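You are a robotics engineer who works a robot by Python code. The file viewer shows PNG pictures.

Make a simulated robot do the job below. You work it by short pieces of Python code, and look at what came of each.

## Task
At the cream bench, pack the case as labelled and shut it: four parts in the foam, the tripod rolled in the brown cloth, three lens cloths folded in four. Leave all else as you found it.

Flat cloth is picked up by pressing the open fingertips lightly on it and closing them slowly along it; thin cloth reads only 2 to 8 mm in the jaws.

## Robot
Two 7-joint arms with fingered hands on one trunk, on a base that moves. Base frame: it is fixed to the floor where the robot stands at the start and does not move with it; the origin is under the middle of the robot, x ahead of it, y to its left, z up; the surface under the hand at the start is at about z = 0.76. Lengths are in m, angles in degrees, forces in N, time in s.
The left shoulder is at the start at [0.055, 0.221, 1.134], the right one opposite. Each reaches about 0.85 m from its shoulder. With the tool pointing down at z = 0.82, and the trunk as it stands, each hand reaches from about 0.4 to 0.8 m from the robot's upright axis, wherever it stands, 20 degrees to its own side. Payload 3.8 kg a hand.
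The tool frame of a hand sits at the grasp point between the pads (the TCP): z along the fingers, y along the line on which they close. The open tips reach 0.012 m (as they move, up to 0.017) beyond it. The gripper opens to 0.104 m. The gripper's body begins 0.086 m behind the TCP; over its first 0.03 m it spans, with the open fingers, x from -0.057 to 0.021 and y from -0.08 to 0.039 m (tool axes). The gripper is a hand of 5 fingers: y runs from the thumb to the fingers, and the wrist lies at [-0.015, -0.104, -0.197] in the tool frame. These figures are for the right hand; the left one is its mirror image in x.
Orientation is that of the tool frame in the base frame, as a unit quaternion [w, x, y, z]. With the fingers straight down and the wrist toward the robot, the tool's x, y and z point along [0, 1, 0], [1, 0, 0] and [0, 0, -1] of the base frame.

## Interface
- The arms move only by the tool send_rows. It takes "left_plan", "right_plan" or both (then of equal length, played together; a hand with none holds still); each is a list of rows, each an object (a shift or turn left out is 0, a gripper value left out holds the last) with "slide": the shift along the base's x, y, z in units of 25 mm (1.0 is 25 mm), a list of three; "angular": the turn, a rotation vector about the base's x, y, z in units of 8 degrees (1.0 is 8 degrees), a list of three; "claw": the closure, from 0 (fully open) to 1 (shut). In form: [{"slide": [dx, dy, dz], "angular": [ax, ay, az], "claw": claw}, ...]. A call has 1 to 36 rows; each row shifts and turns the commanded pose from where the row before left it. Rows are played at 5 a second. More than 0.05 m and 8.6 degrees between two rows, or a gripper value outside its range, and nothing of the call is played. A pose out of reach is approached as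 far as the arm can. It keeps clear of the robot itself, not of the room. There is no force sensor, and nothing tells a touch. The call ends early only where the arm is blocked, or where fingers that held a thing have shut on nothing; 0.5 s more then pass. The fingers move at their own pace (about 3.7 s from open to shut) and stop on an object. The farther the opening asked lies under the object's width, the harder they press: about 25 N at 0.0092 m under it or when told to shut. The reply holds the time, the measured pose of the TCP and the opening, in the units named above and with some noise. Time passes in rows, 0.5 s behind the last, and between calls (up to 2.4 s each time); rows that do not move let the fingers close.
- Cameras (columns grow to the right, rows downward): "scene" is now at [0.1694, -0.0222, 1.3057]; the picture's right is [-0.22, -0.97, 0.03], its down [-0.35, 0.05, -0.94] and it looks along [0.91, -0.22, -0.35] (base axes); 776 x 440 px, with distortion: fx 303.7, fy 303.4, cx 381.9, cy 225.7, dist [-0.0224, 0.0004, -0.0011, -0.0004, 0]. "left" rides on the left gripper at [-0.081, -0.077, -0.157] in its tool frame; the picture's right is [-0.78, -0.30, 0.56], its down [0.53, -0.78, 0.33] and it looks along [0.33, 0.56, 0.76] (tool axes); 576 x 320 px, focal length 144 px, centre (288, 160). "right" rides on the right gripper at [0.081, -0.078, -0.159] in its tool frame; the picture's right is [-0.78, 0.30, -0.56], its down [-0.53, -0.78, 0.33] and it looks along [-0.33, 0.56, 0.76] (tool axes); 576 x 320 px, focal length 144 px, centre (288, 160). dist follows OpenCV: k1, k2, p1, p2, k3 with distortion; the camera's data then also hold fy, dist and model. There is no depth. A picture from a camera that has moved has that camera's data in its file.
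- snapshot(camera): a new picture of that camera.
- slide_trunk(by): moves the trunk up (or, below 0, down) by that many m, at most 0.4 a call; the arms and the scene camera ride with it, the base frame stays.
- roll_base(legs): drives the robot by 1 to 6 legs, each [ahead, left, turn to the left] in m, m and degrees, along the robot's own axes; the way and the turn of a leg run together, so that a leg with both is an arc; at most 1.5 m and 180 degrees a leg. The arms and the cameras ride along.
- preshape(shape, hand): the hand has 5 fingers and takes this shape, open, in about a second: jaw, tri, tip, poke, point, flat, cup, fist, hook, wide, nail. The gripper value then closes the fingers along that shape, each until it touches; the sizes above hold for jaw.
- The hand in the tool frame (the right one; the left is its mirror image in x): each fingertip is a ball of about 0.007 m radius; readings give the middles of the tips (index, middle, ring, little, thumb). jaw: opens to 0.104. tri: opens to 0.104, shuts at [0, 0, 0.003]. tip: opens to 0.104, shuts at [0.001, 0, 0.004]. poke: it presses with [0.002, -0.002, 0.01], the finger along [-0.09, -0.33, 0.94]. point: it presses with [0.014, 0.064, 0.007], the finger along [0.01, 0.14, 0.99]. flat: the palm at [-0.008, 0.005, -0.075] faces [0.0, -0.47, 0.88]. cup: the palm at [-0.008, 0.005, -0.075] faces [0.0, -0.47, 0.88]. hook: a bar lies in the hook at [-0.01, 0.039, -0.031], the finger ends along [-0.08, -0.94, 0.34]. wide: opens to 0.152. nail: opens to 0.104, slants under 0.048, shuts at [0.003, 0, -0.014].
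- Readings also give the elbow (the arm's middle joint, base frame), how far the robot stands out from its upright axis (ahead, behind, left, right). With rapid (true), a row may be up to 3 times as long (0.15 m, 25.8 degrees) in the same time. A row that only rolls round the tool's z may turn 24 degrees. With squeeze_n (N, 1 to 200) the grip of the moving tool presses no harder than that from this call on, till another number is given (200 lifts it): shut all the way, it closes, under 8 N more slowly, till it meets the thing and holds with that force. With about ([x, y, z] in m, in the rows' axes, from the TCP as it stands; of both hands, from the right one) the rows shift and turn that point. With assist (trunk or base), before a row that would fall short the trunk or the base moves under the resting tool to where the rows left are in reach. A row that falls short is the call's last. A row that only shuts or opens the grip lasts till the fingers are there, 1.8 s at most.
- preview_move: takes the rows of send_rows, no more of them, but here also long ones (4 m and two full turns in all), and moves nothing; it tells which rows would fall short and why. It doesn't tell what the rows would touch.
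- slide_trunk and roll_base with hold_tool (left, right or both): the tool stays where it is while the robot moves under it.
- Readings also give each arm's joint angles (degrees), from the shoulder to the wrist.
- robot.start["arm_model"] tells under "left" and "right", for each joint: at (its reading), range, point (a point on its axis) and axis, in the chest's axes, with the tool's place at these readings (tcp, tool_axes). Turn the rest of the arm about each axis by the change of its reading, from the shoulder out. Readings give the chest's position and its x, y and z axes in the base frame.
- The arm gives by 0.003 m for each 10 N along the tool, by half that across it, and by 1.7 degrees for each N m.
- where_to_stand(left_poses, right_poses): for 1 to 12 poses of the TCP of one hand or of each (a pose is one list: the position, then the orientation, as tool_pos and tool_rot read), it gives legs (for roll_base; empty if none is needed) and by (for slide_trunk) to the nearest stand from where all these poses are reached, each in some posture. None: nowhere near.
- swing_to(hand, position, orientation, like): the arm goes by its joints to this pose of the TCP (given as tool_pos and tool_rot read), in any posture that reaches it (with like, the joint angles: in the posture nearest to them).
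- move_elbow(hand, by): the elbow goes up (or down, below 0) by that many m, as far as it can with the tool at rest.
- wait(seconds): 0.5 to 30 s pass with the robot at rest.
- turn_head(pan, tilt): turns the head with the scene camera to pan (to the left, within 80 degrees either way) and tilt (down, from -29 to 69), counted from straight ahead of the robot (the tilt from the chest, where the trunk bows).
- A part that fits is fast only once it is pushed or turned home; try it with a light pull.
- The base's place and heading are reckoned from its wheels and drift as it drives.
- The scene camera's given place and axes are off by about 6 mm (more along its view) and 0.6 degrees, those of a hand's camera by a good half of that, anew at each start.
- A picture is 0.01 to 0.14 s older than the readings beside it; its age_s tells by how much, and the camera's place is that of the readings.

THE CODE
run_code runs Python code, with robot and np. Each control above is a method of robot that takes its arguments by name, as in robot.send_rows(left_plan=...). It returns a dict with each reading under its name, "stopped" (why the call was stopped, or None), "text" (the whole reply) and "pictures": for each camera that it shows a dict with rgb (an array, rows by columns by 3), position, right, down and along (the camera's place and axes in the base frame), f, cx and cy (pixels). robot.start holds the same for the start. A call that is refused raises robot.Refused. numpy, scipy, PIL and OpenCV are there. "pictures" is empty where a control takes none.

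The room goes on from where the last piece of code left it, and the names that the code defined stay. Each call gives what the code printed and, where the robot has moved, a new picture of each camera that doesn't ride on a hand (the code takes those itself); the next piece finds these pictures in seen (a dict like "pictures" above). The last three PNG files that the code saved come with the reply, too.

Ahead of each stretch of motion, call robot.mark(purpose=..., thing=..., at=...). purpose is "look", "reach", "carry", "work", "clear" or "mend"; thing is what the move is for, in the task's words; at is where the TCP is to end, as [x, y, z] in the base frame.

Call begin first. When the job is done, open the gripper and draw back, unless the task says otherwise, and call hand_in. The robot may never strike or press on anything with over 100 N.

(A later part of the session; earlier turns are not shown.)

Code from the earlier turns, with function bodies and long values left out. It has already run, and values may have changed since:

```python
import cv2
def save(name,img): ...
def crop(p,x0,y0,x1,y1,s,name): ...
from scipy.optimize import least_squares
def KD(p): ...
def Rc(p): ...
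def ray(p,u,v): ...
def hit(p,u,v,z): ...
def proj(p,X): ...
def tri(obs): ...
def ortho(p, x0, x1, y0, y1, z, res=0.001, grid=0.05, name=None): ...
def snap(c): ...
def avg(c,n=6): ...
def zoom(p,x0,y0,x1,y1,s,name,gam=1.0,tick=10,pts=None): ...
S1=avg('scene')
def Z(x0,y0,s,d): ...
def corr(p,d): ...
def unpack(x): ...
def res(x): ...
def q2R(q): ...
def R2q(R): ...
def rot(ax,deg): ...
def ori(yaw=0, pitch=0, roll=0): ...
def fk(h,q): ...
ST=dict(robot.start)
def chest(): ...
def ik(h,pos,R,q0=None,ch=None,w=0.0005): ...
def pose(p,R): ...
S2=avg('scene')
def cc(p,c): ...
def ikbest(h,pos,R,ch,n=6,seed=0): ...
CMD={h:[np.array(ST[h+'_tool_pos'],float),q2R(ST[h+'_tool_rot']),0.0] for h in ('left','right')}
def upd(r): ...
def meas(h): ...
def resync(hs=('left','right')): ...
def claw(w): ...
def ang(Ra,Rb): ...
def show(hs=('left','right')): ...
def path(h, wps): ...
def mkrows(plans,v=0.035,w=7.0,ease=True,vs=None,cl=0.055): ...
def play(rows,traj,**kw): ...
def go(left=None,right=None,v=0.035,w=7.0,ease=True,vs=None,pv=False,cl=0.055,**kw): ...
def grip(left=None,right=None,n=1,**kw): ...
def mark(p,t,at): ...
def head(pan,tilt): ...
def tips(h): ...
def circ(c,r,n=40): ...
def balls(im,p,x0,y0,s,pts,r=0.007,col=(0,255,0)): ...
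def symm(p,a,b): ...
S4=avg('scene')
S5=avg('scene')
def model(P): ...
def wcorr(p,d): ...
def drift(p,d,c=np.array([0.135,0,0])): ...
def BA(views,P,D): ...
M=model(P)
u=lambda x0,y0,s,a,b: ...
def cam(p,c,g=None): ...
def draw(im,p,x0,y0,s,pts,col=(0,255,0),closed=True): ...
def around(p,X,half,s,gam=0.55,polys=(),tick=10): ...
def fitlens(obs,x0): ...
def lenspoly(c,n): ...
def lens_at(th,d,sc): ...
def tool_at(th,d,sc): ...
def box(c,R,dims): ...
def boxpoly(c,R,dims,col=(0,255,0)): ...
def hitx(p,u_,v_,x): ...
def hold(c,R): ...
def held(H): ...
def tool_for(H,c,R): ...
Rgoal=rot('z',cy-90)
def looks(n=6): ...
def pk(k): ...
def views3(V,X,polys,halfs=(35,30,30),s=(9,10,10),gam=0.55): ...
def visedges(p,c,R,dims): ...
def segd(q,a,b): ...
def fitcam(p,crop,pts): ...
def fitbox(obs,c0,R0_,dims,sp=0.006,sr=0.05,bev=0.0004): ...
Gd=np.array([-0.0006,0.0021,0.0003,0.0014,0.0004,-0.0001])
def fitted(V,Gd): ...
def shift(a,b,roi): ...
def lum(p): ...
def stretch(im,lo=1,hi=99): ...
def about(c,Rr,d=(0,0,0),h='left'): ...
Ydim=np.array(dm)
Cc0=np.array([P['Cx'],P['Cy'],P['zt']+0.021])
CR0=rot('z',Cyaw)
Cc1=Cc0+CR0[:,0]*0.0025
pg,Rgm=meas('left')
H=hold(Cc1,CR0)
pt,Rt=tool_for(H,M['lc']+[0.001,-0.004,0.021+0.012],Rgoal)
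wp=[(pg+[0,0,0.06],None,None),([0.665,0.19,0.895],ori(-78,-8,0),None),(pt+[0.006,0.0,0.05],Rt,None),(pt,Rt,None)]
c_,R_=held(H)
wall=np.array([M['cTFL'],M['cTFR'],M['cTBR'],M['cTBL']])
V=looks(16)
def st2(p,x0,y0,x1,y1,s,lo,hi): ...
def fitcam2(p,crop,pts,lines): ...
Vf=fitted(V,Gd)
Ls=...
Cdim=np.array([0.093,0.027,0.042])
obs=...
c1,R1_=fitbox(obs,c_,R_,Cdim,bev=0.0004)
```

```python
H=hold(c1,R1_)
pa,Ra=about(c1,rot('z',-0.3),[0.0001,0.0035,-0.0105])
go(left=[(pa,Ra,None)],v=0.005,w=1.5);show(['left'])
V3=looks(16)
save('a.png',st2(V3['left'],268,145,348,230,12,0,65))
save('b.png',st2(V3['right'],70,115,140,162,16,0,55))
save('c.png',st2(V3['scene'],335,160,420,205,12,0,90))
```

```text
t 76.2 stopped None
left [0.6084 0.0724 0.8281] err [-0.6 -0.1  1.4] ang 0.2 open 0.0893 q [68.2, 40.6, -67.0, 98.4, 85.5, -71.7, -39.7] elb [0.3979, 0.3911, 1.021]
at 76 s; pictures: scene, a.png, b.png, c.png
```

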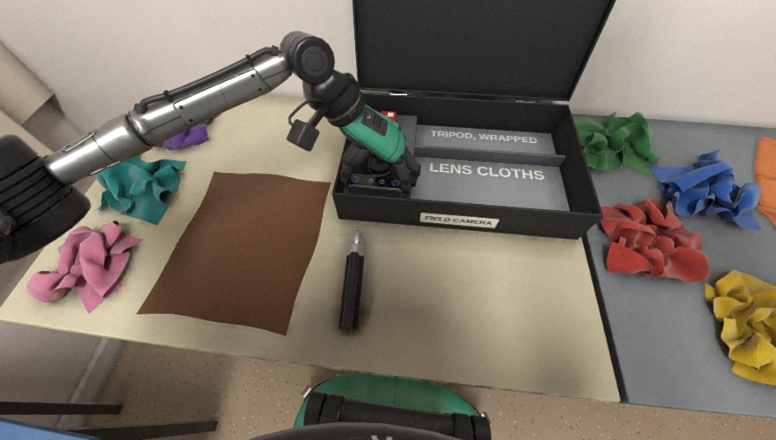

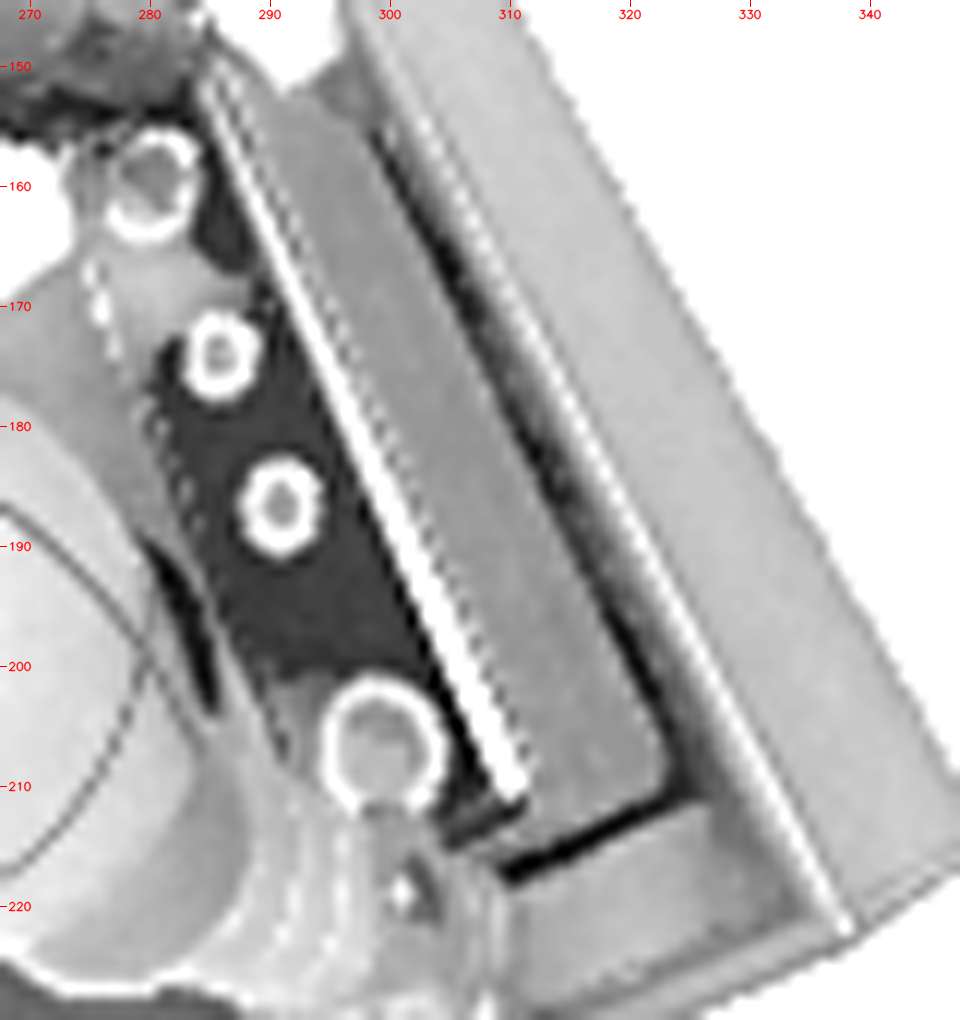

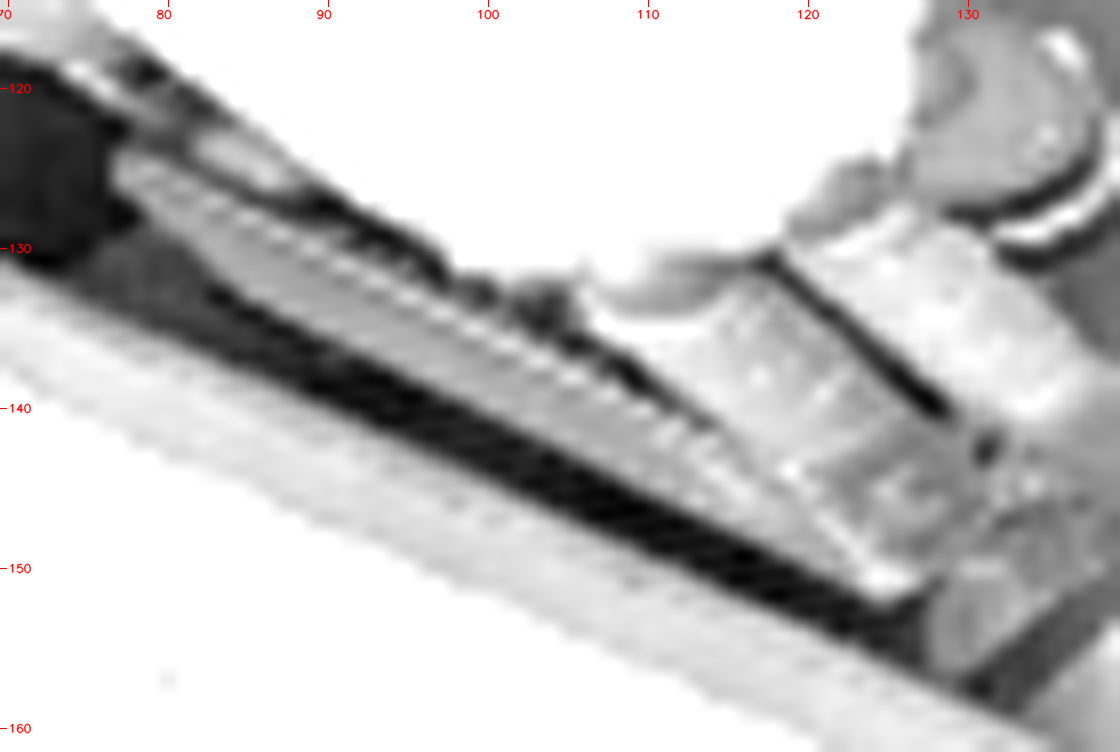

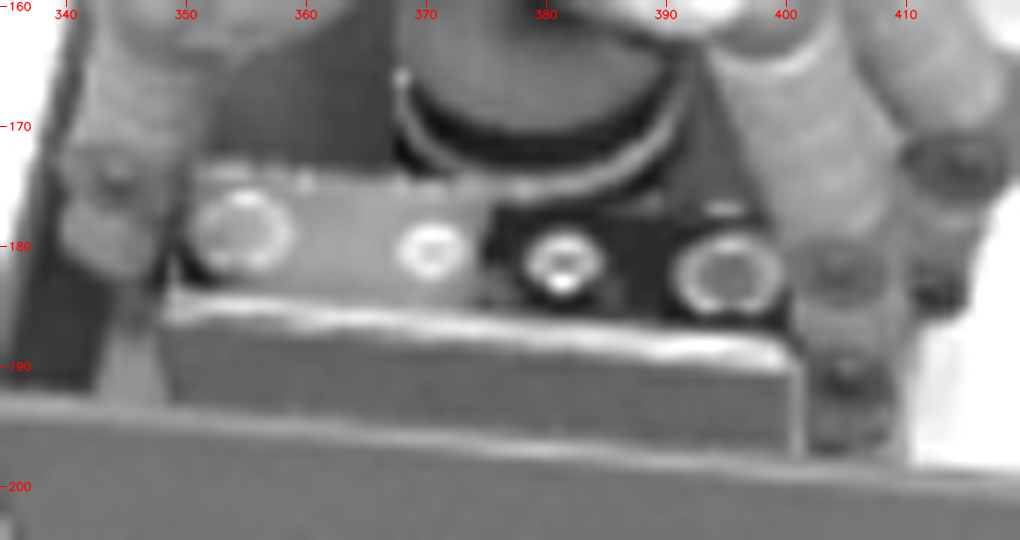

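```python
t=CMD['left'][0]+[-0.0002,0.0,-0.006]
go(left=[(t,None,None)],v=0.004);show(['left'])
La=avg('left',4);sh,mx=shift(V3['left'],La,(281,168,300,212));print(sh,mx)
ez_=(meas('left')[0]-CMD['left'][0])[2]
if np.abs(sh).max()<1.0 and ez_<0.0022:
    t=t+[0.0002,0,-0.008];go(left=[(t,None,None)],v=0.005);show(['left'])
V4=looks(8);print(tips('left'))
save('a.png',st2(V4['left'],268,145,348,230,10,0,65))
```

```text
t 76.8 stopped None
left [0.6087 0.0725 0.8216] err [-0.1 -0.   0.9] ang 0.2 open 0.0893 q [67.7, 40.4, -67.3, 97.9, 85.1, -71.2, -40.1] elb [0.3979, 0.39, 1.0189]
[0. 0.] 0.9633128046989441
t 77.5 stopped None
left [0.6085 0.0724 0.814 ] err [-0.5 -0.1  1.3] ang 0.2 open 0.0893 q [67.0, 40.3, -67.5, 97.5, 84.7, -70.5, -40.6] elb [0.397, 0.39, 1.0158]
[[0.6    0.0189 0.802 ]
 [0.6188 0.0201 0.8028]
 [0.6332 0.0673 0.8788]
 [0.6452 0.0697 0.8838]
 [0.6074 0.1241 0.8182]]
at 78 s; pictures: scene, a.png
```

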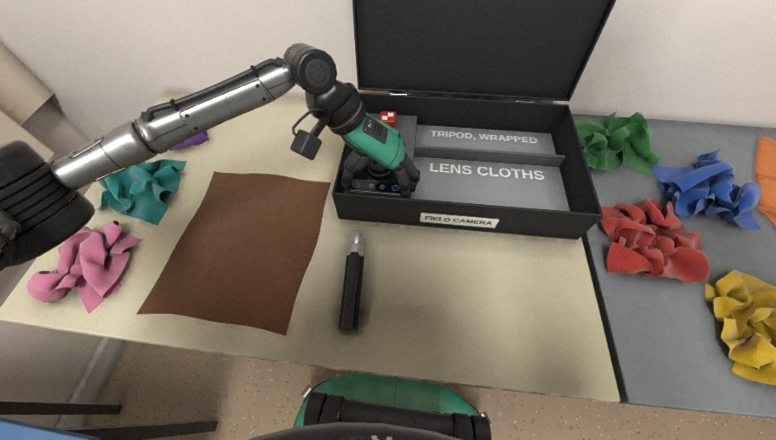

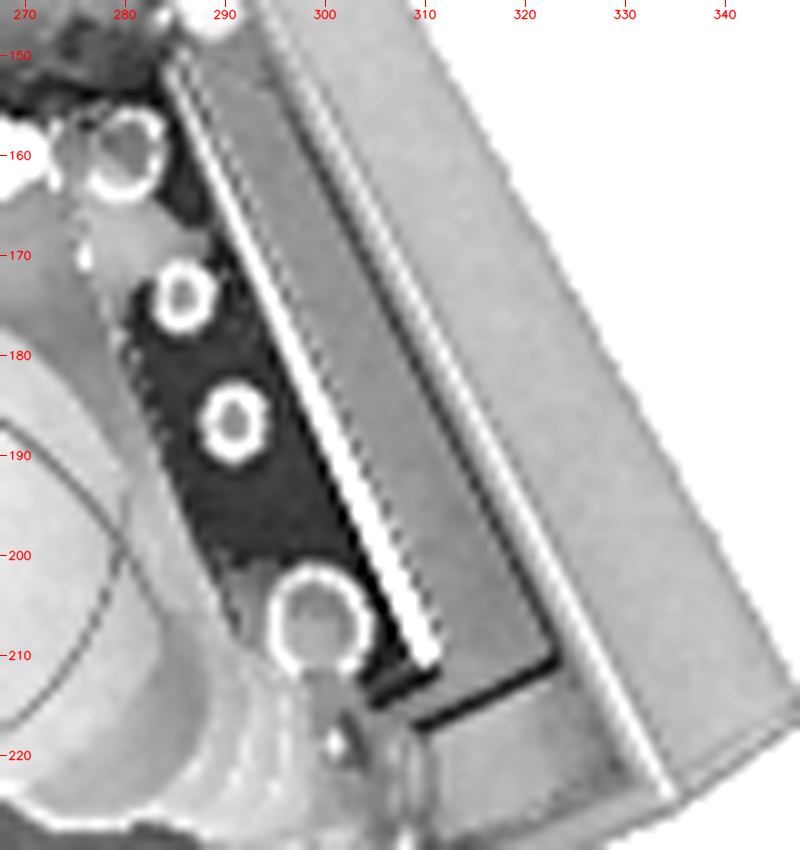

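```python
t=CMD['left'][0].copy()
mark('clear','camera',t+[0,0,0.07])
go(left=[(t+[0,-0.0015,0],None,claw(0.098))],cl=1.0,ease=False)
print(ST['left_opening'])
if ST['left_opening']<0.093: grip(left=claw(0.099))
show(['left'])
Ry=ori(-87,0,0)
tri_pre=np.array([0.458,0.089,0.875])
wp=[(t+[0,-0.002,0.05],None,None),([0.56,0.08,0.895],ori(-88,-4,0),claw(0.085)),(tri_pre,Ry,claw(0.07))]
go(left=wp,pv=True)
mark('reach','tripod',tri_pre)
go(left=wp,vs=[0.02,0.035,0.035]);show(['left'])
V=looks(6)
pl=boxpoly(M['lc']+[0,0,-0.001],Rgoal,Cdim)[:1]+boxpoly(M['bc']+[0,0,-0.001],Rgoal,Ydim)[:1]+[(pk('l'),(255,255,0))]
save('a.png',np.hstack([around(cam(V['scene'],'scene','h2'),M['rc'],55,6,polys=pl),around(cam(V['right'],'right','r1'),M['rc'],55,6,polys=pl)]))
a=ortho(cam(V['left'],'left','l4'),0.33,0.60,0.0,0.2,0.777,res=0.0004,grid=0.02);b=ortho(cam(S5,'scene','h2'),0.33,0.60,0.0,0.2,0.777,res=0.0004,grid=0.02);save('b.png',np.hstack([a,b]))
```

```text
0.0924
t 78.9 stopped None
left [0.6087 0.0707 0.8138] err [-0.3 -0.3  1.1] ang 0.3 open 0.0967 q [67.0, 40.1, -67.6, 97.3, 84.6, -70.4, -40.5] elb [0.3969, 0.3891, 1.016]
preview 8 rows: every row is in reach
left fingertips at the last pose, as now bent (base frame): [[0.451, 0.033, 0.872], [0.469, 0.033, 0.872], [0.482, 0.097, 0.935], [0.494, 0.098, 0.942], [0.455, 0.145, 0.873]]
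t 81.2 stopped None
left [0.4575 0.0895 0.8766] err [-0.5  0.5  1.6] ang 0.4 open 0.0683 q [58.3, 66.5, -60.3, 136.4, 88.4, -61.1, -25.5] elb [0.3031, 0.4789, 1.0529]
crop 324 115 6
crop 74 70 6
at 81 s; pictures: scene, a.png, b.png
```

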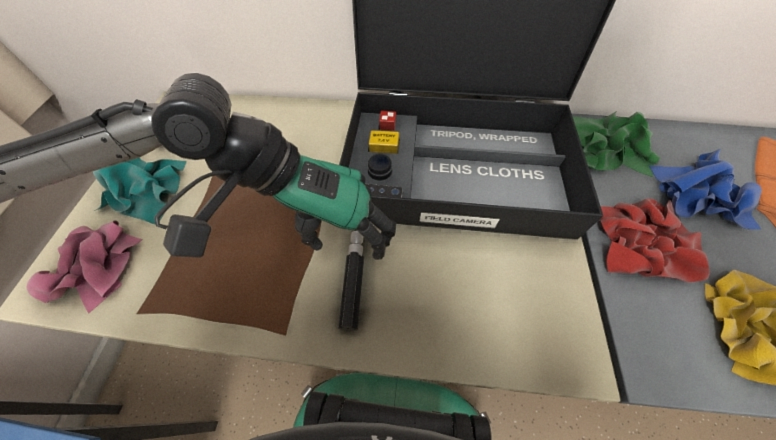

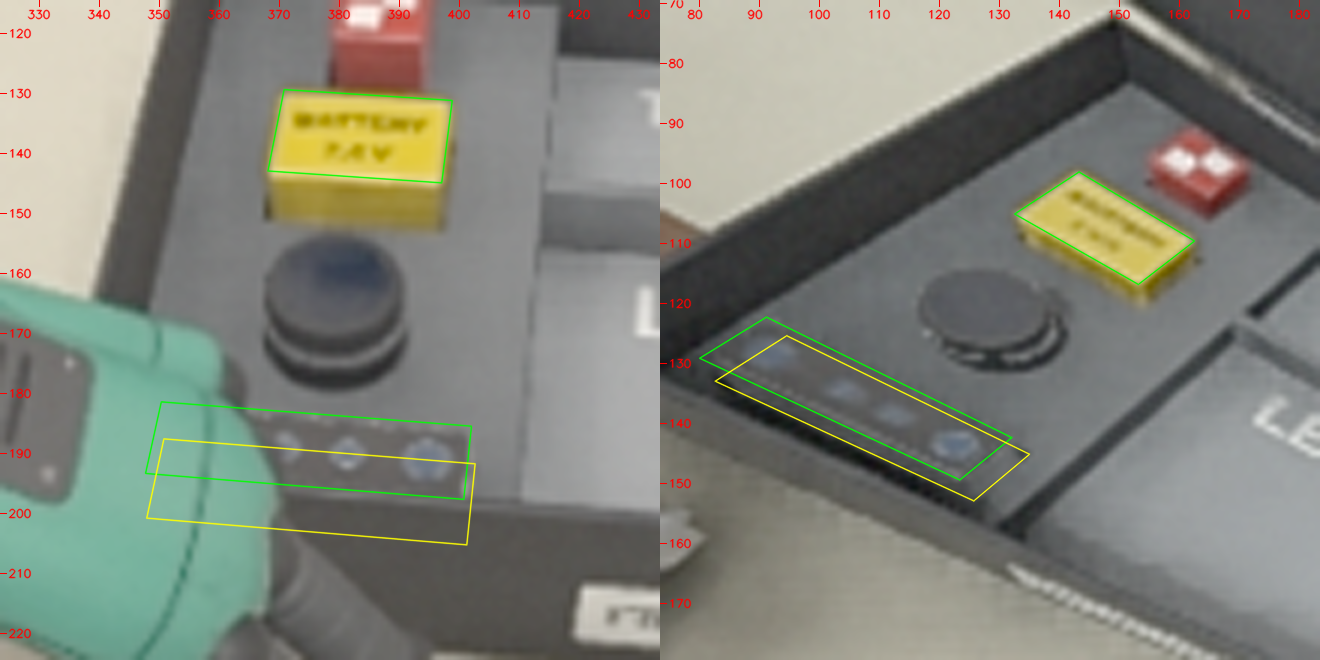

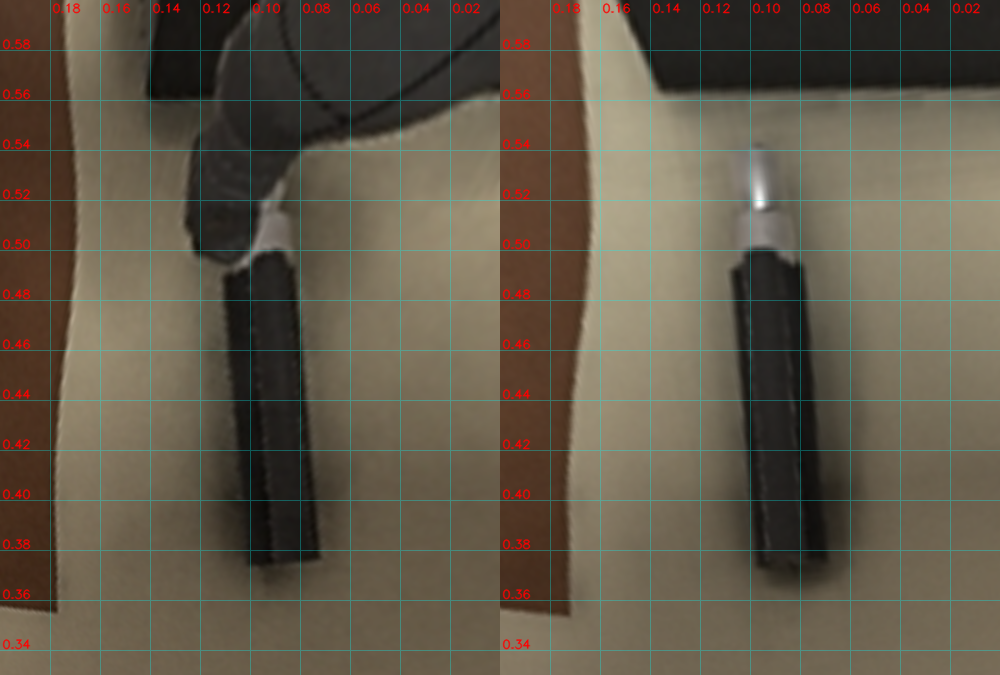

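```python
Ry=ori(-85.5,0,0)
gT=np.array([0.453,0.0905,0.774])
go(left=[(gT+[0,0,0.03],Ry,claw(0.058)),(gT,None,claw(0.05))],pv=True)
mark('reach','tripod',gT)
go(left=[(gT+[0,0,0.03],Ry,claw(0.058)),(gT,None,claw(0.05))],vs=[0.03,0.012]);show(['left'])
grip(left=1.0,squeeze_n=20);show(['left']);print(ST['left_fingertips'])
La=avg('left',3);zoom(La,200,100,500,280,4,'a.png',gam=0.6,tick=20)
print([hit(cam(S4,'scene'),168,391,z) for z in(0,0.2,0.4)],hit(cam(S4,'scene'),231,383,0),hit(cam(S5,'scene'),216,426,0),hit(cam(S4,'scene'),137,349,0.69))
zoom(S4,0,300,300,440,4,'b.png',gam=0.7,tick=20)
```

```text
preview 5 rows: every row is in reach
left fingertips at the last pose, as now bent (base frame): [[0.448, 0.047, 0.77], [0.464, 0.051, 0.771], [0.476, 0.099, 0.831], [0.487, 0.101, 0.837], [0.449, 0.13, 0.771]]
t 82.8 stopped None
left [0.4525 0.0911 0.7753] err [-0.5  0.6  1.3] ang 0.4 open 0.0488 q [49.1, 64.9, -69.8, 130.1, 75.4, -49.7, -29.6] elb [0.2909, 0.474, 1.0268]
t 84.5 stopped None
left [0.4525 0.0913 0.7752] err [-0.5  0.8  1.2] ang 0.4 open 0.0246 q [49.1, 64.9, -69.8, 130.1, 75.3, -49.7, -29.6] elb [0.2909, 0.474, 1.0268]
[[-0.0088, 0.0191, 0.0046], [0.009, 0.0183, 0.0033], [0.025, -0.0071, -0.0597], [0.0359, -0.0077, -0.0655], [0.0, -0.0213, 0.0022]]
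[array([0.0925, 0.8213, 0.    ]), array([0.1015, 0.6901, 0.2   ]), array([0.1106, 0.5588, 0.4   ])] [0.1516 0.5977 0.    ] [0.1468 0.5998 0.    ] [0.177  0.4552 0.69  ]
at 85 s; pictures: scene, a.png, b.png
```

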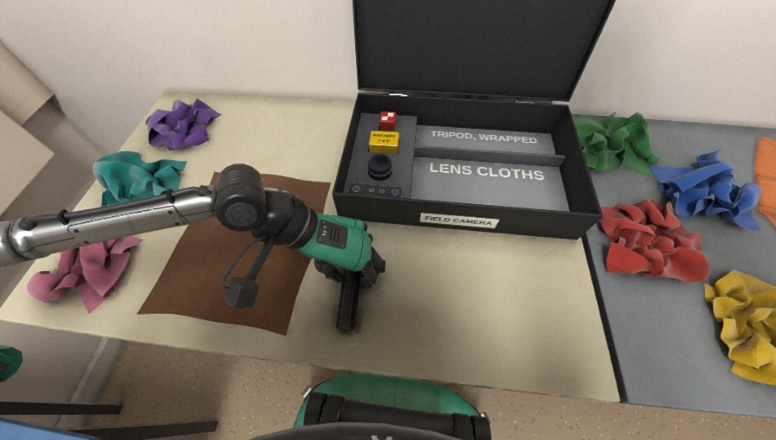

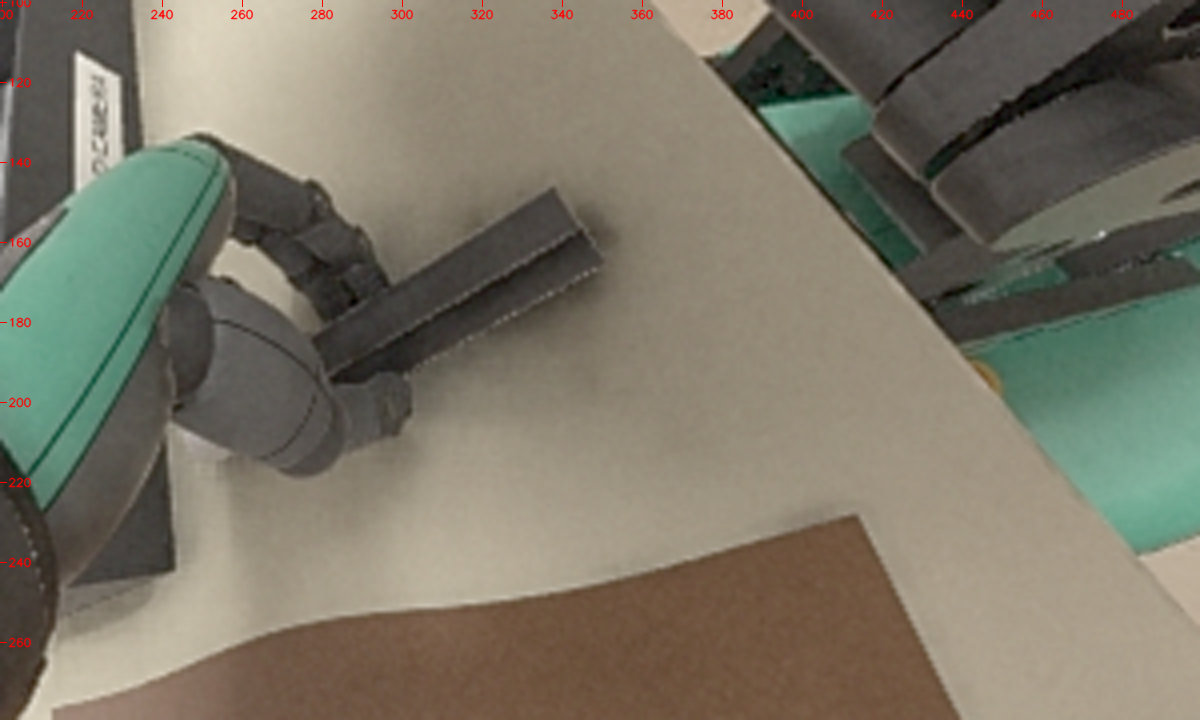

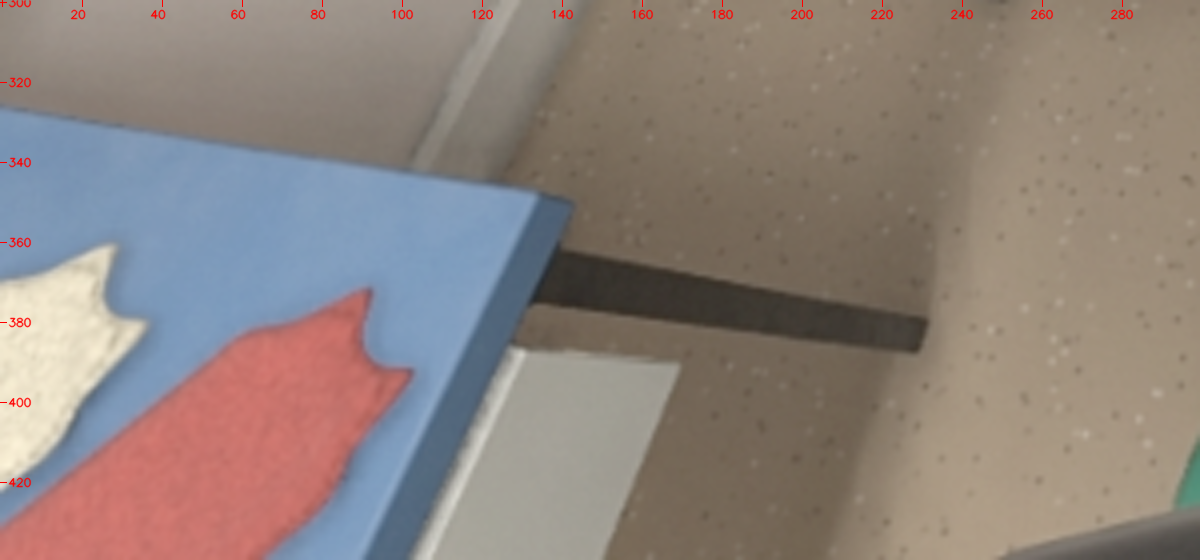

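```python
print('beige box corner',tri([(cam(S1,'scene'),97,182),(cam(S5,'scene'),52,155),(cam(S4,'scene'),73,130)]))
print('blue corner',tri([(cam(S1,'scene'),115.3,422),(cam(S4,'scene'),134.5,347.3),(cam(S2,'scene'),333.2,191.8)]))
mark('carry','tripod',[0.458,0.295,0.78])
wp=[(gT+[0,0,0.05],None,None),([0.515,0.095,0.872],ori(-62),None)]
go(left=wp,vs=[0.025,0.03]);show(['left']);print(ST['left_fingertips'])
La=avg('left',3);zoom(La,200,100,500,280,4,'a.png',gam=0.6,tick=20)
```

```text
beige box corner (array([0.7557, 1.035 , 0.6411]), [array([-5.2,  3.8]), array([-2. ,  1.3]), array([ 6.7, -5.3])])
blue corner (array([0.1799, 0.4694, 0.681 ]), [array([-0.2, -0.3]), array([-0.3, -0.3]), array([0. , 0.6])])
t 87.1 stopped None
left [0.5143 0.0948 0.8724] err [-0.7 -0.2  0.4] ang 0.5 open 0.0238 q [57.5, 64.9, -59.8, 134.0, 70.8, -58.2, 2.1] elb [0.307, 0.4751, 1.048]
[[-0.0088, 0.0191, 0.0046], [0.0088, 0.02, 0.004], [0.0248, -0.0047, -0.0652], [0.0365, -0.0049, -0.0705], [0.0, -0.0213, 0.0022]]
at 87 s; pictures: scene, a.png
```

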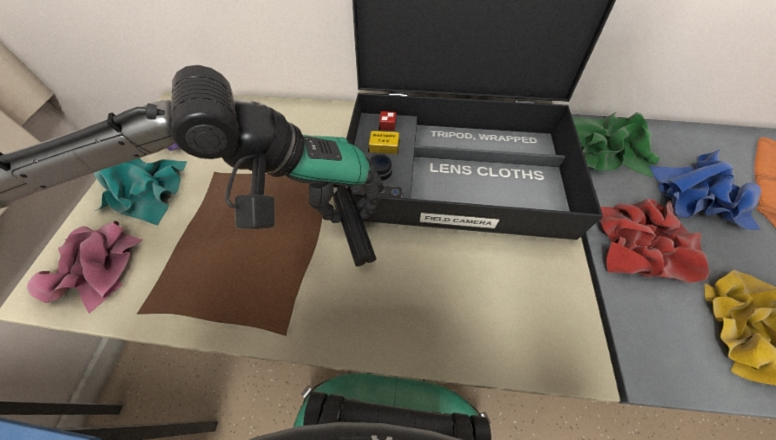

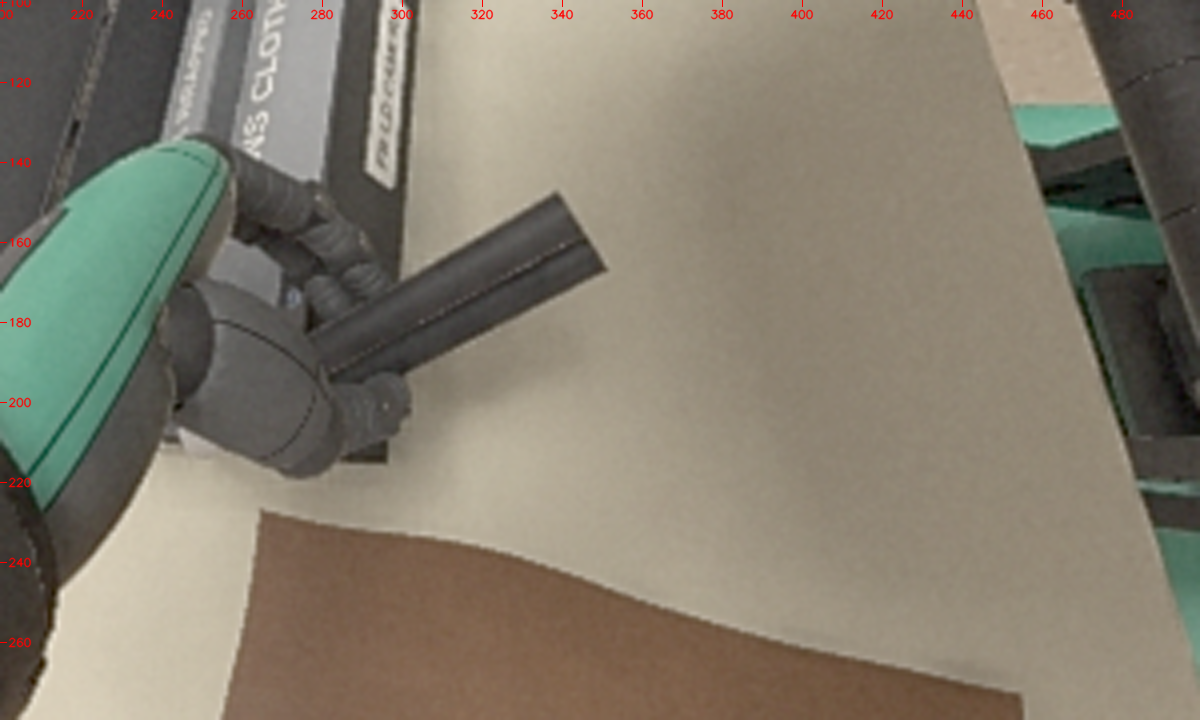

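```python
r=upd(robot.roll_base(legs=[[-0.15,0.20,0]]));print(r['stopped'],ST['robot x, y, heading'],ST['chest position']);resync();show()
V=looks(6)
Sc=cam(V['scene'],'scene','h2')
im=zoom(Sc,200,40,776,300,2.3,None,gam=0.7,tick=50)
for k in 'sb': draw(im,Sc,200,40,2.3,pk(k),(255,255,0))
draw(im,Sc,200,40,2.3,wall,(255,0,0));draw(im,Sc,200,40,2.3,np.array([M['cBFL'],M['cBFR']]),(255,0,0));draw(im,Sc,200,40,2.3,np.array([M[k] for k in('clFL','clFR','clNR','clNL')]));save('a.png',im)
```

```text
None [-0.019, 0.2005, 0.4] [-0.0037, 0.2004, 1.1401]
t 89.7 stopped None
left [0.3631 0.2955 0.8724] err [0. 0. 0.] ang 0.0 open 0.0238 q [57.5, 65.0, -59.8, 134.1, 70.8, -58.1, 2.1] elb [0.155, 0.6749, 1.0479]
right [ 0.4171 -0.0801  1.198 ] err [0. 0. 0.] ang 0.0 open 0.1037 q [11.6, 118.4, 32.3, 114.3, 109.2, -76.0, 37.9] elb [0.0549, -0.271, 1.2881]
at 90 s; pictures: scene, a.png
```

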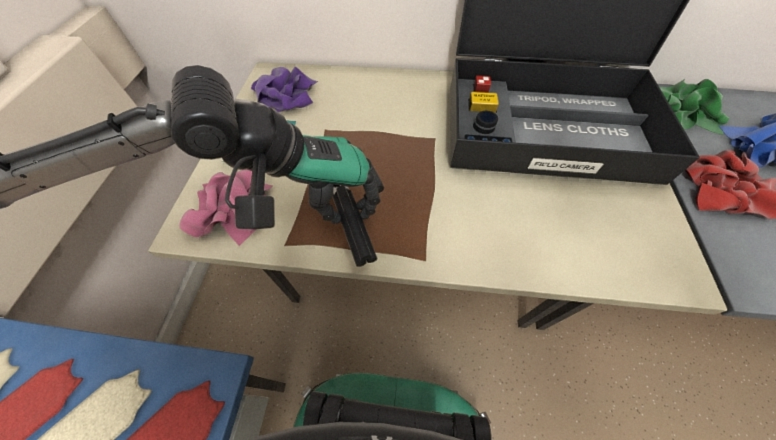

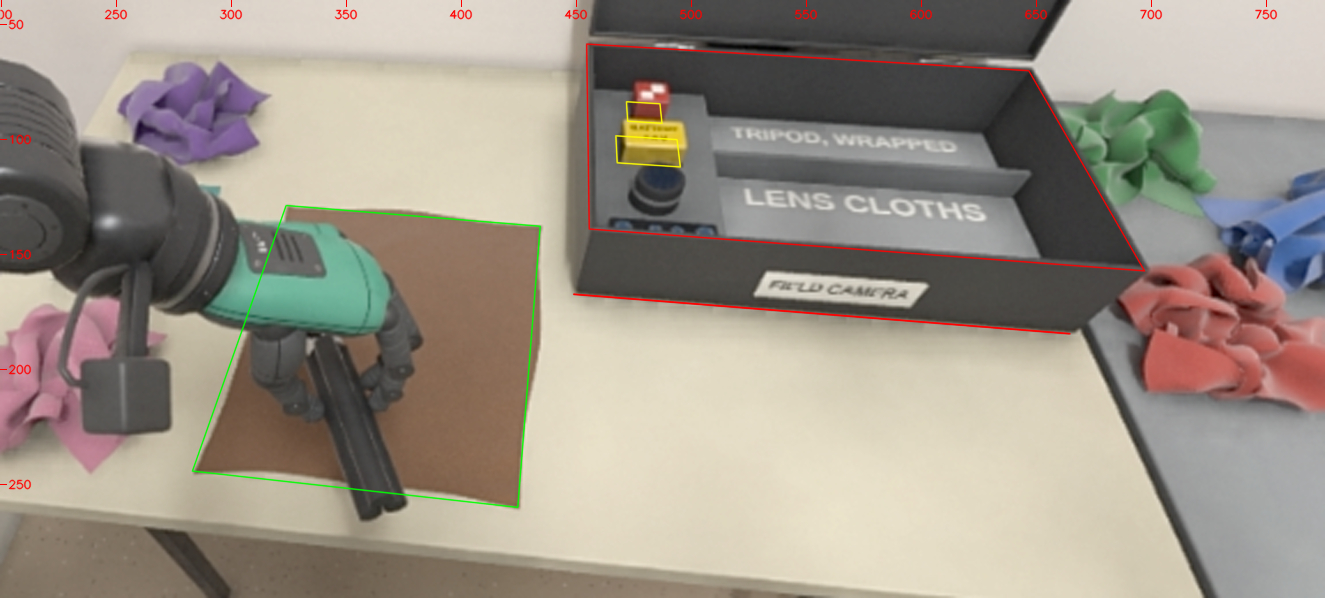

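```python
pT=np.array([0.457,0.295,0.7795]);RT=ori(0.5,0,0)
rpre=np.array([0.375,0.09,0.93]);Rr=ori(75,2,0)
wl=[([0.43,0.295,0.86],ori(-15),None),(pT+[0,0,0.025],RT,None),(pT,RT,None)]
wr=[([0.39,0.02,1.04],ori(45,2,0),claw(0.075)),([0.378,0.07,0.955],ori(68,2,0),claw(0.058)),(rpre,Rr,claw(0.05))]
go(left=wl,right=wr,pv=True)
mark('carry','tripod',pT)
upd(robot.preshape(shape='tri',hand='right'))
go(left=wl,right=wr,vs=[0.04,0.035,0.014]);show()
mark('clear','tripod',pT+[0,0,0.06])
grip(left=claw(0.044));show(['left'])
V=looks(4)
ortho(cam(V['right'],'right'),0.3,0.7,0.1,0.5,0.765,res=0.0006,name='a.png')
```

```text
preview 13 rows: every row is in reach
left fingertips at the last pose, as now bent (base frame): [[0.476, 0.286, 0.776], [0.476, 0.304, 0.776], [0.453, 0.319, 0.846], [0.452, 0.331, 0.851], [0.436, 0.293, 0.777]]
right fingertips at the last pose, as now bent (base frame): [[0.385, 0.147, 0.929], [0.401, 0.143, 0.928], [0.418, 0.139, 0.932], [0.431, 0.132, 0.951], [0.36, 0.032, 0.926]]
t 93.9 stopped None
left [0.4578 0.2943 0.779 ] err [ 0.8 -0.7 -0.5] ang 0.3 open 0.0238 q [50.8, 42.9, -66.8, 117.9, 20.8, -79.8, 68.5] elb [0.199, 0.5999, 0.969]
right [0.3762 0.0891 0.9296] err [ 1.2 -0.9 -0.4] ang 0.2 open 0.0495 q [-35.8, 120.1, 38.6, 128.3, 121.7, -33.7, -31.8] elb [0.1682, -0.2651, 1.234]
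t 95.6 stopped None
left [0.4575 0.2941 0.7794] err [ 0.5 -0.9 -0.1] ang 0.3 open 0.0437 q [50.9, 42.9, -66.8, 117.9, 20.8, -79.8, 68.5] elb [0.199, 0.5999, 0.969]
at 96 s; pictures: scene, a.png
```

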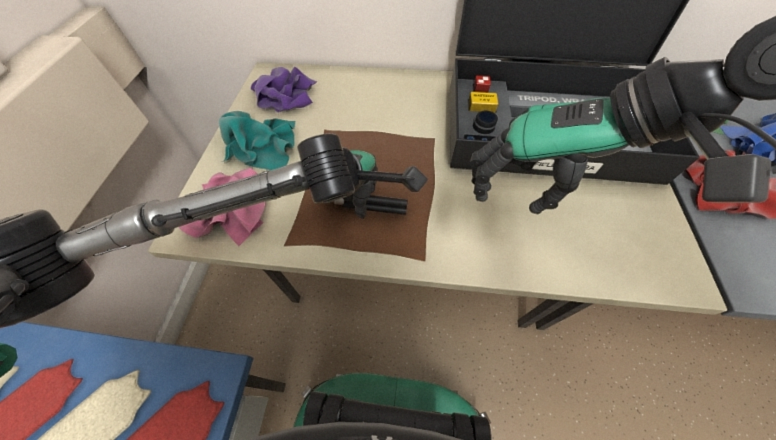

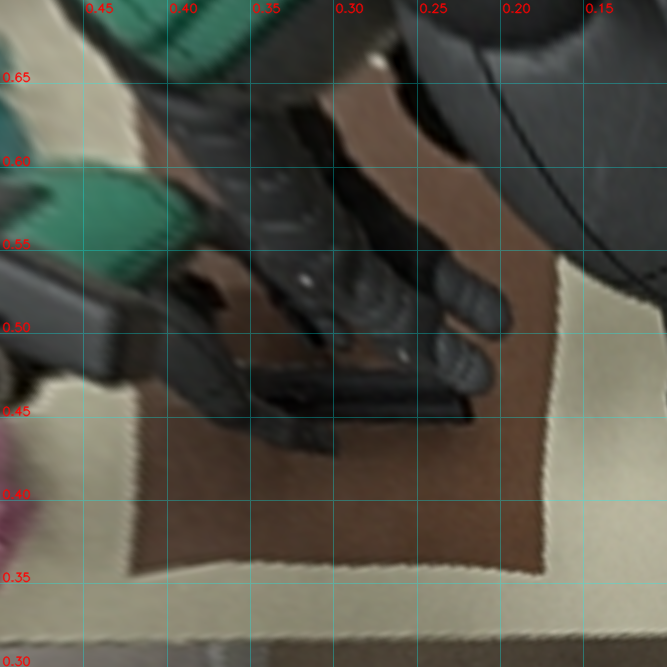

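```python
RL=ori(-90,2,0);RR=ori(90,2,0)
gl=np.array([0.376,0.391,0.7735]);gr=np.array([0.376,0.211,0.7735])
wl=[(pT+[-0.003,0.003,0.045],None,None),([0.41,0.365,0.845],ori(-50,1,0),claw(0.04)),(gl+[0,0,0.035],RL,claw(0.034)),(gl+[0,0,0.008],RL,None),(gl,RL,None)]
wr=[([0.376,0.105,0.915],ori(78,2,0),None),([0.376,0.16,0.865],ori(85,2,0),claw(0.04)),(gr+[0,0,0.035],RR,claw(0.034)),(gr+[0,0,0.008],RR,None),(gr,RR,None)]
go(left=wl,right=wr,pv=True)
mark('reach','brown cloth',gl)
go(left=wl,right=wr,vs=[0.03,0.035,0.035,0.018,0.005]);show()
print(tips('left')[[0,1,4]],tips('right')[[0,1,4]])
V=looks(4)
save('a.png',np.hstack([zoom(V['left'],240,130,360,250,5,None,gam=0.7),zoom(V['right'],216,130,336,250,5,None,gam=0.7)]))
```

```text
preview 17 rows: right hand would fall short: row 16, 17 (row 16: joint 1, 2 at its end (1 is at the shoulder); short by 0.025 m and 0.0 degrees; another posture of the arm reaches the last pose; with assist the robot looks for a place from which the rows are in reach)
left fingertips at the last pose, as now bent (base frame): [[0.368, 0.36, 0.771], [0.384, 0.361, 0.771], [0.401, 0.399, 0.829], [0.413, 0.4, 0.835], [0.376, 0.42, 0.77]]
right fingertips at the last pose, as now bent (base frame): [[0.368, 0.242, 0.771], [0.385, 0.242, 0.771], [0.401, 0.201, 0.828], [0.412, 0.2, 0.835], [0.376, 0.177, 0.769]]
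!! None ['right hand out of reach, approached as far as the arm can: row 16 (row 16: joint 1, 2 at its end (1 is at the shoulder); short by 0.017 m and 0.0 degrees)']
t 99.3 stopped None
left [0.3767 0.3906 0.7951] err [0. 0. 0.] ang 0.0 open 0.0335 q [50.2, 70.4, -60.2, 112.8, 104.3, -58.2, -63.1] elb [0.1268, 0.6871, 1.053]
right [0.3764 0.2087 0.8116] err [0. 0. 0.] ang 0.0 open 0.0351 q [-66.5, 146.8, 51.4, 112.4, 116.0, -21.3, -35.6] elb [0.29, -0.1619, 1.1819]
[[0.3685 0.3662 0.7919]
 [0.3859 0.367  0.7933]
 [0.3766 0.4161 0.7911]] [[0.3686 0.2326 0.8083]
 [0.386  0.2333 0.8088]
 [0.3767 0.184  0.8079]]
at 99 s; pictures: scene, a.png
```

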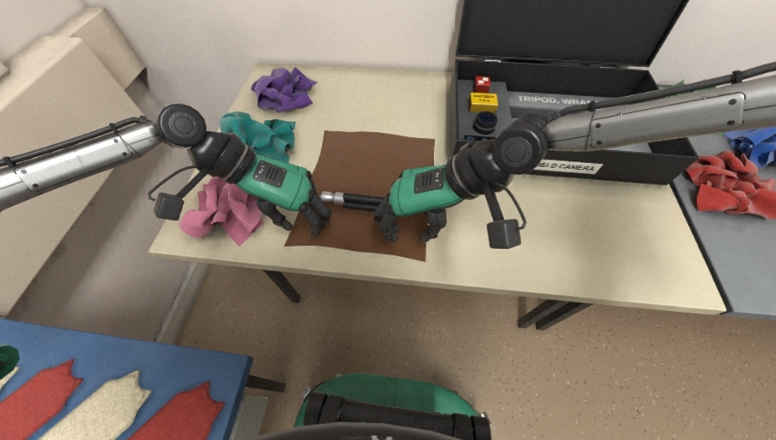

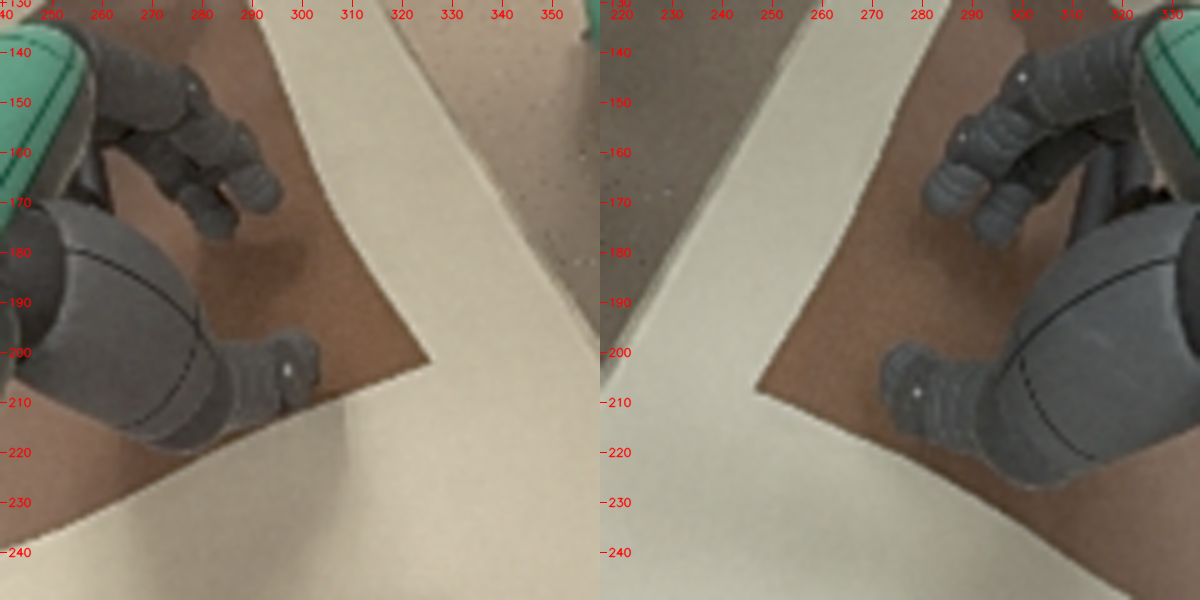

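```python
_go=go
def go(left=None,right=None,check=True,**kw):
    if check and not kw.get('pv'):
        import io,contextlib
        with contextlib.redirect_stdout(io.StringIO()):
            r=_go(left,right,**{**{k:v for k,v in kw.items() if k in('v','w','ease','vs','cl')},'pv':True})
        if 'every row is in reach' not in r['text']: raise RuntimeError(r['text'])
    return _go(left,right,**kw)
mark('mend','brown cloth',gr)
r=upd(robot.move_elbow(hand='right',by=-0.15));print(r['text'][:200]);resync(('right',));show()
```

```text
t: 99.7
left_tool_pos: [0.3767, 0.3901, 0.7946]
left_tool_rot: [0.017, 1.0, -0.001, 0.001]
left_opening: 0.0335
left_shape: tri
left_fingertips: [[-0.0082, 0.0243, 0.0041], [0.0092, 0.0235, 0.0027], [
t 99.7 stopped None
left [0.3767 0.3901 0.7946] err [ 0.  -0.5 -0.5] ang 0.1 open 0.0335 q [50.2, 70.3, -60.2, 112.9, 104.2, -58.1, -62.9] elb [0.1268, 0.6871, 1.053]
right [0.3766 0.2087 0.8113] err [0. 0. 0.] ang 0.0 open 0.0351 q [-66.6, 146.8, 51.4, 112.4, 116.0, -21.3, -35.6] elb [0.29, -0.1619, 1.1819]
at 100 s; pictures: scene
```

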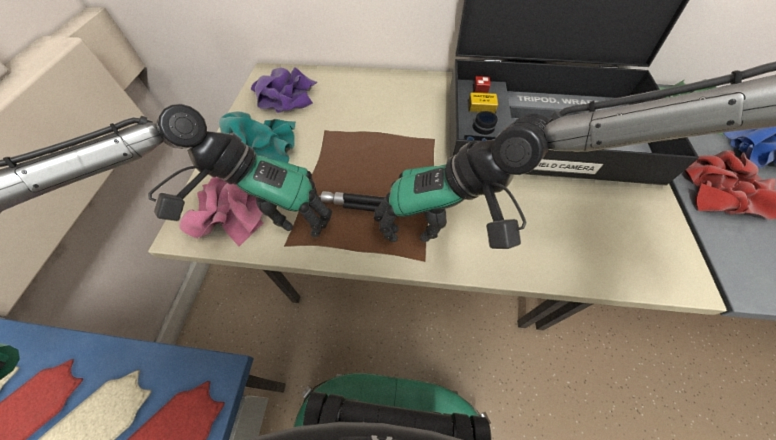

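```python
print([l for l in r['text'].split('\n') if 'elbow' in l or 'joint' in l])
cp,cR=chest()
def W(h,q):
    p_,R_,pts=fk(h,q);return cR@p_+cp,cR@R_,pts@cR.T+cp
def jpath(h,qa,qb,n=9):
    for s in np.linspace(0,1,n):
        p_,R_,pts=W(h,qa+(qb-qa)*s);cm=p_+R_@np.array([0.081*(1 if h=='right' else -1),-0.078,-0.159]);print(round(s,2),p_,'z',np.round(R_[:,2],2),'elb',pts[3],'wr',pts[5],'cam',cm)
pa=np.array([0.376,0.13,0.90])
qa,e,_=ik('right',pa,RR);print(qa,e)
for pb in ([0.376,0.15,0.88],):
    qb,e,_=ik('right',pb,RR,q0=[55,55,-55,105,95,-65,-55]);print(qb,e)
    jpath('right',qa,qb)
```

```text
['left_joint angles: [50.2, 70.3, -60.2, 112.9, 104.2, -58.1, -62.9]', 'left_elbow: [0.1268, 0.6871, 1.053]', 'right_joint angles: [-66.6, 146.8, 51.4, 112.4, 116.0, -21.3, -35.6]', 'right_elbow: [0.29, -0.1619, 1.1819]']
[-56.6729 126.4151  55.5818 120.7741 123.6387 -38.5329 -45.1914] 3.321551016621894e-05
[ 59.3845  49.8236 -57.3113 119.4925  88.4445 -68.1328 -31.4307] 4.028463458108041e-05
0.0 [0.376 0.13  0.9  ] z [ 0.    0.03 -1.  ] elb [ 0.2196 -0.2416  1.1997] wr [0.3911 0.0187 1.0935] cam [0.295  0.0465 1.0562]
0.12 [0.4063 0.0332 0.9045] z [ 0.04 -0.07 -1.  ] elb [ 0.1672 -0.2729  1.2117] wr [ 0.3937 -0.0573  1.1087] cam [ 0.3058 -0.0168  1.0637]
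0.25 [ 0.412  -0.0396  0.9071] z [ 0.04 -0.11 -0.99] elb [ 0.1176 -0.2961  1.1995] wr [ 0.3826 -0.1206  1.1135] cam [ 0.3031 -0.0676  1.0661]
0.38 [ 0.4049 -0.0776  0.8993] z [ 0.02 -0.08 -1.  ] elb [ 0.0811 -0.3099  1.1668] wr [ 0.3681 -0.1616  1.1033] cam [ 0.2949 -0.0979  1.0587]
0.5 [ 0.3975 -0.0769  0.8839] z [-0.01 -0.01 -1.  ] elb [ 0.0652 -0.3133  1.1213] wr [ 0.3608 -0.1736  1.0823] cam [ 0.2899 -0.1035  1.0441]
0.62 [ 0.3949 -0.0416  0.87  ] z [-0.03  0.07 -1.  ] elb [ 0.0735 -0.3061  1.0736] wr [ 0.3657 -0.1548  1.0608] cam [ 0.2918 -0.0843  1.0296]
0.75 [0.3942 0.0177 0.8654] z [-0.05  0.12 -0.99] elb [ 0.1045 -0.2888  1.0346] wr [ 0.3792 -0.1078  1.0499] cam [ 0.2978 -0.0442  1.0228]
0.88 [0.389  0.0867 0.8707] z [-0.05  0.11 -0.99] elb [ 0.1522 -0.2623  1.0134] wr [ 0.3913 -0.0399  1.0552] cam [0.3011 0.0092 1.0262]
1.0 [0.376 0.15  0.88 ] z [ 0.    0.03 -1.  ] elb [ 0.2072 -0.2282  1.0155] wr [0.3911 0.0387 1.0735] cam [0.295  0.0665 1.0362]
at 100 s; pictures: none, as the robot has not moved
```

```python
go(right=[(pa,RR,None)])
r=upd(robot.swing_to(hand='right',position=[0.376,0.15,0.88],orientation=R2q(RR),like=[float(a) for a in qb]));resync(('right',));show(['right'])
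assert ST['right_joint angles'][0]>0
mark('reach','brown cloth',gl)
go(left=[(gl+[0,0,0.02],RL,claw(0.034)),(gl+[0,0,0.008],RL,None),(gl,RL,None)],right=[(gr+[0,-0.003,0.035],RR,claw(0.034)),(gr+[0,0,0.008],RR,None),(gr,RR,None)],vs=[0.035,0.018,0.005]);show()
print(tips('left')[[0,1,4]],tips('right')[[0,1,4]])
V=looks(4)
def both(V,name='a.png',gam=0.7): save(name,np.hstack([zoom(V['left'],240,130,360,250,5,None,gam=gam),zoom(V['right'],216,130,336,250,5,None,gam=gam)]))
both(V)
```

```text
t 105.1 stopped None
right [0.3764 0.1502 0.8794] err [0. 0. 0.] ang 0.0 open 0.0351 q [58.4, 49.3, -55.9, 119.5, 88.1, -69.0, -31.3] elb [0.2071, -0.2271, 1.0102]
t 107.0 stopped None
left [0.3759 0.3908 0.7744] err [-0.1 -0.2  0.9] ang 0.2 open 0.0335 q [49.7, 69.6, -62.3, 111.4, 103.5, -56.2, -64.6] elb [0.1279, 0.685, 1.0472]
right [0.3762 0.2108 0.7742] err [ 0.2 -0.2  0.7] ang 0.1 open 0.0351 q [51.9, 37.8, -65.3, 109.0, 74.0, -60.1, -32.9] elb [0.215, -0.179, 0.961]
[[0.3677 0.3664 0.7711]
 [0.3851 0.3672 0.7726]
 [0.3757 0.4163 0.7704]] [[0.3682 0.2346 0.7709]
 [0.3856 0.2354 0.7714]
 [0.3766 0.1861 0.7704]]
at 107 s; pictures: scene, a.png
```

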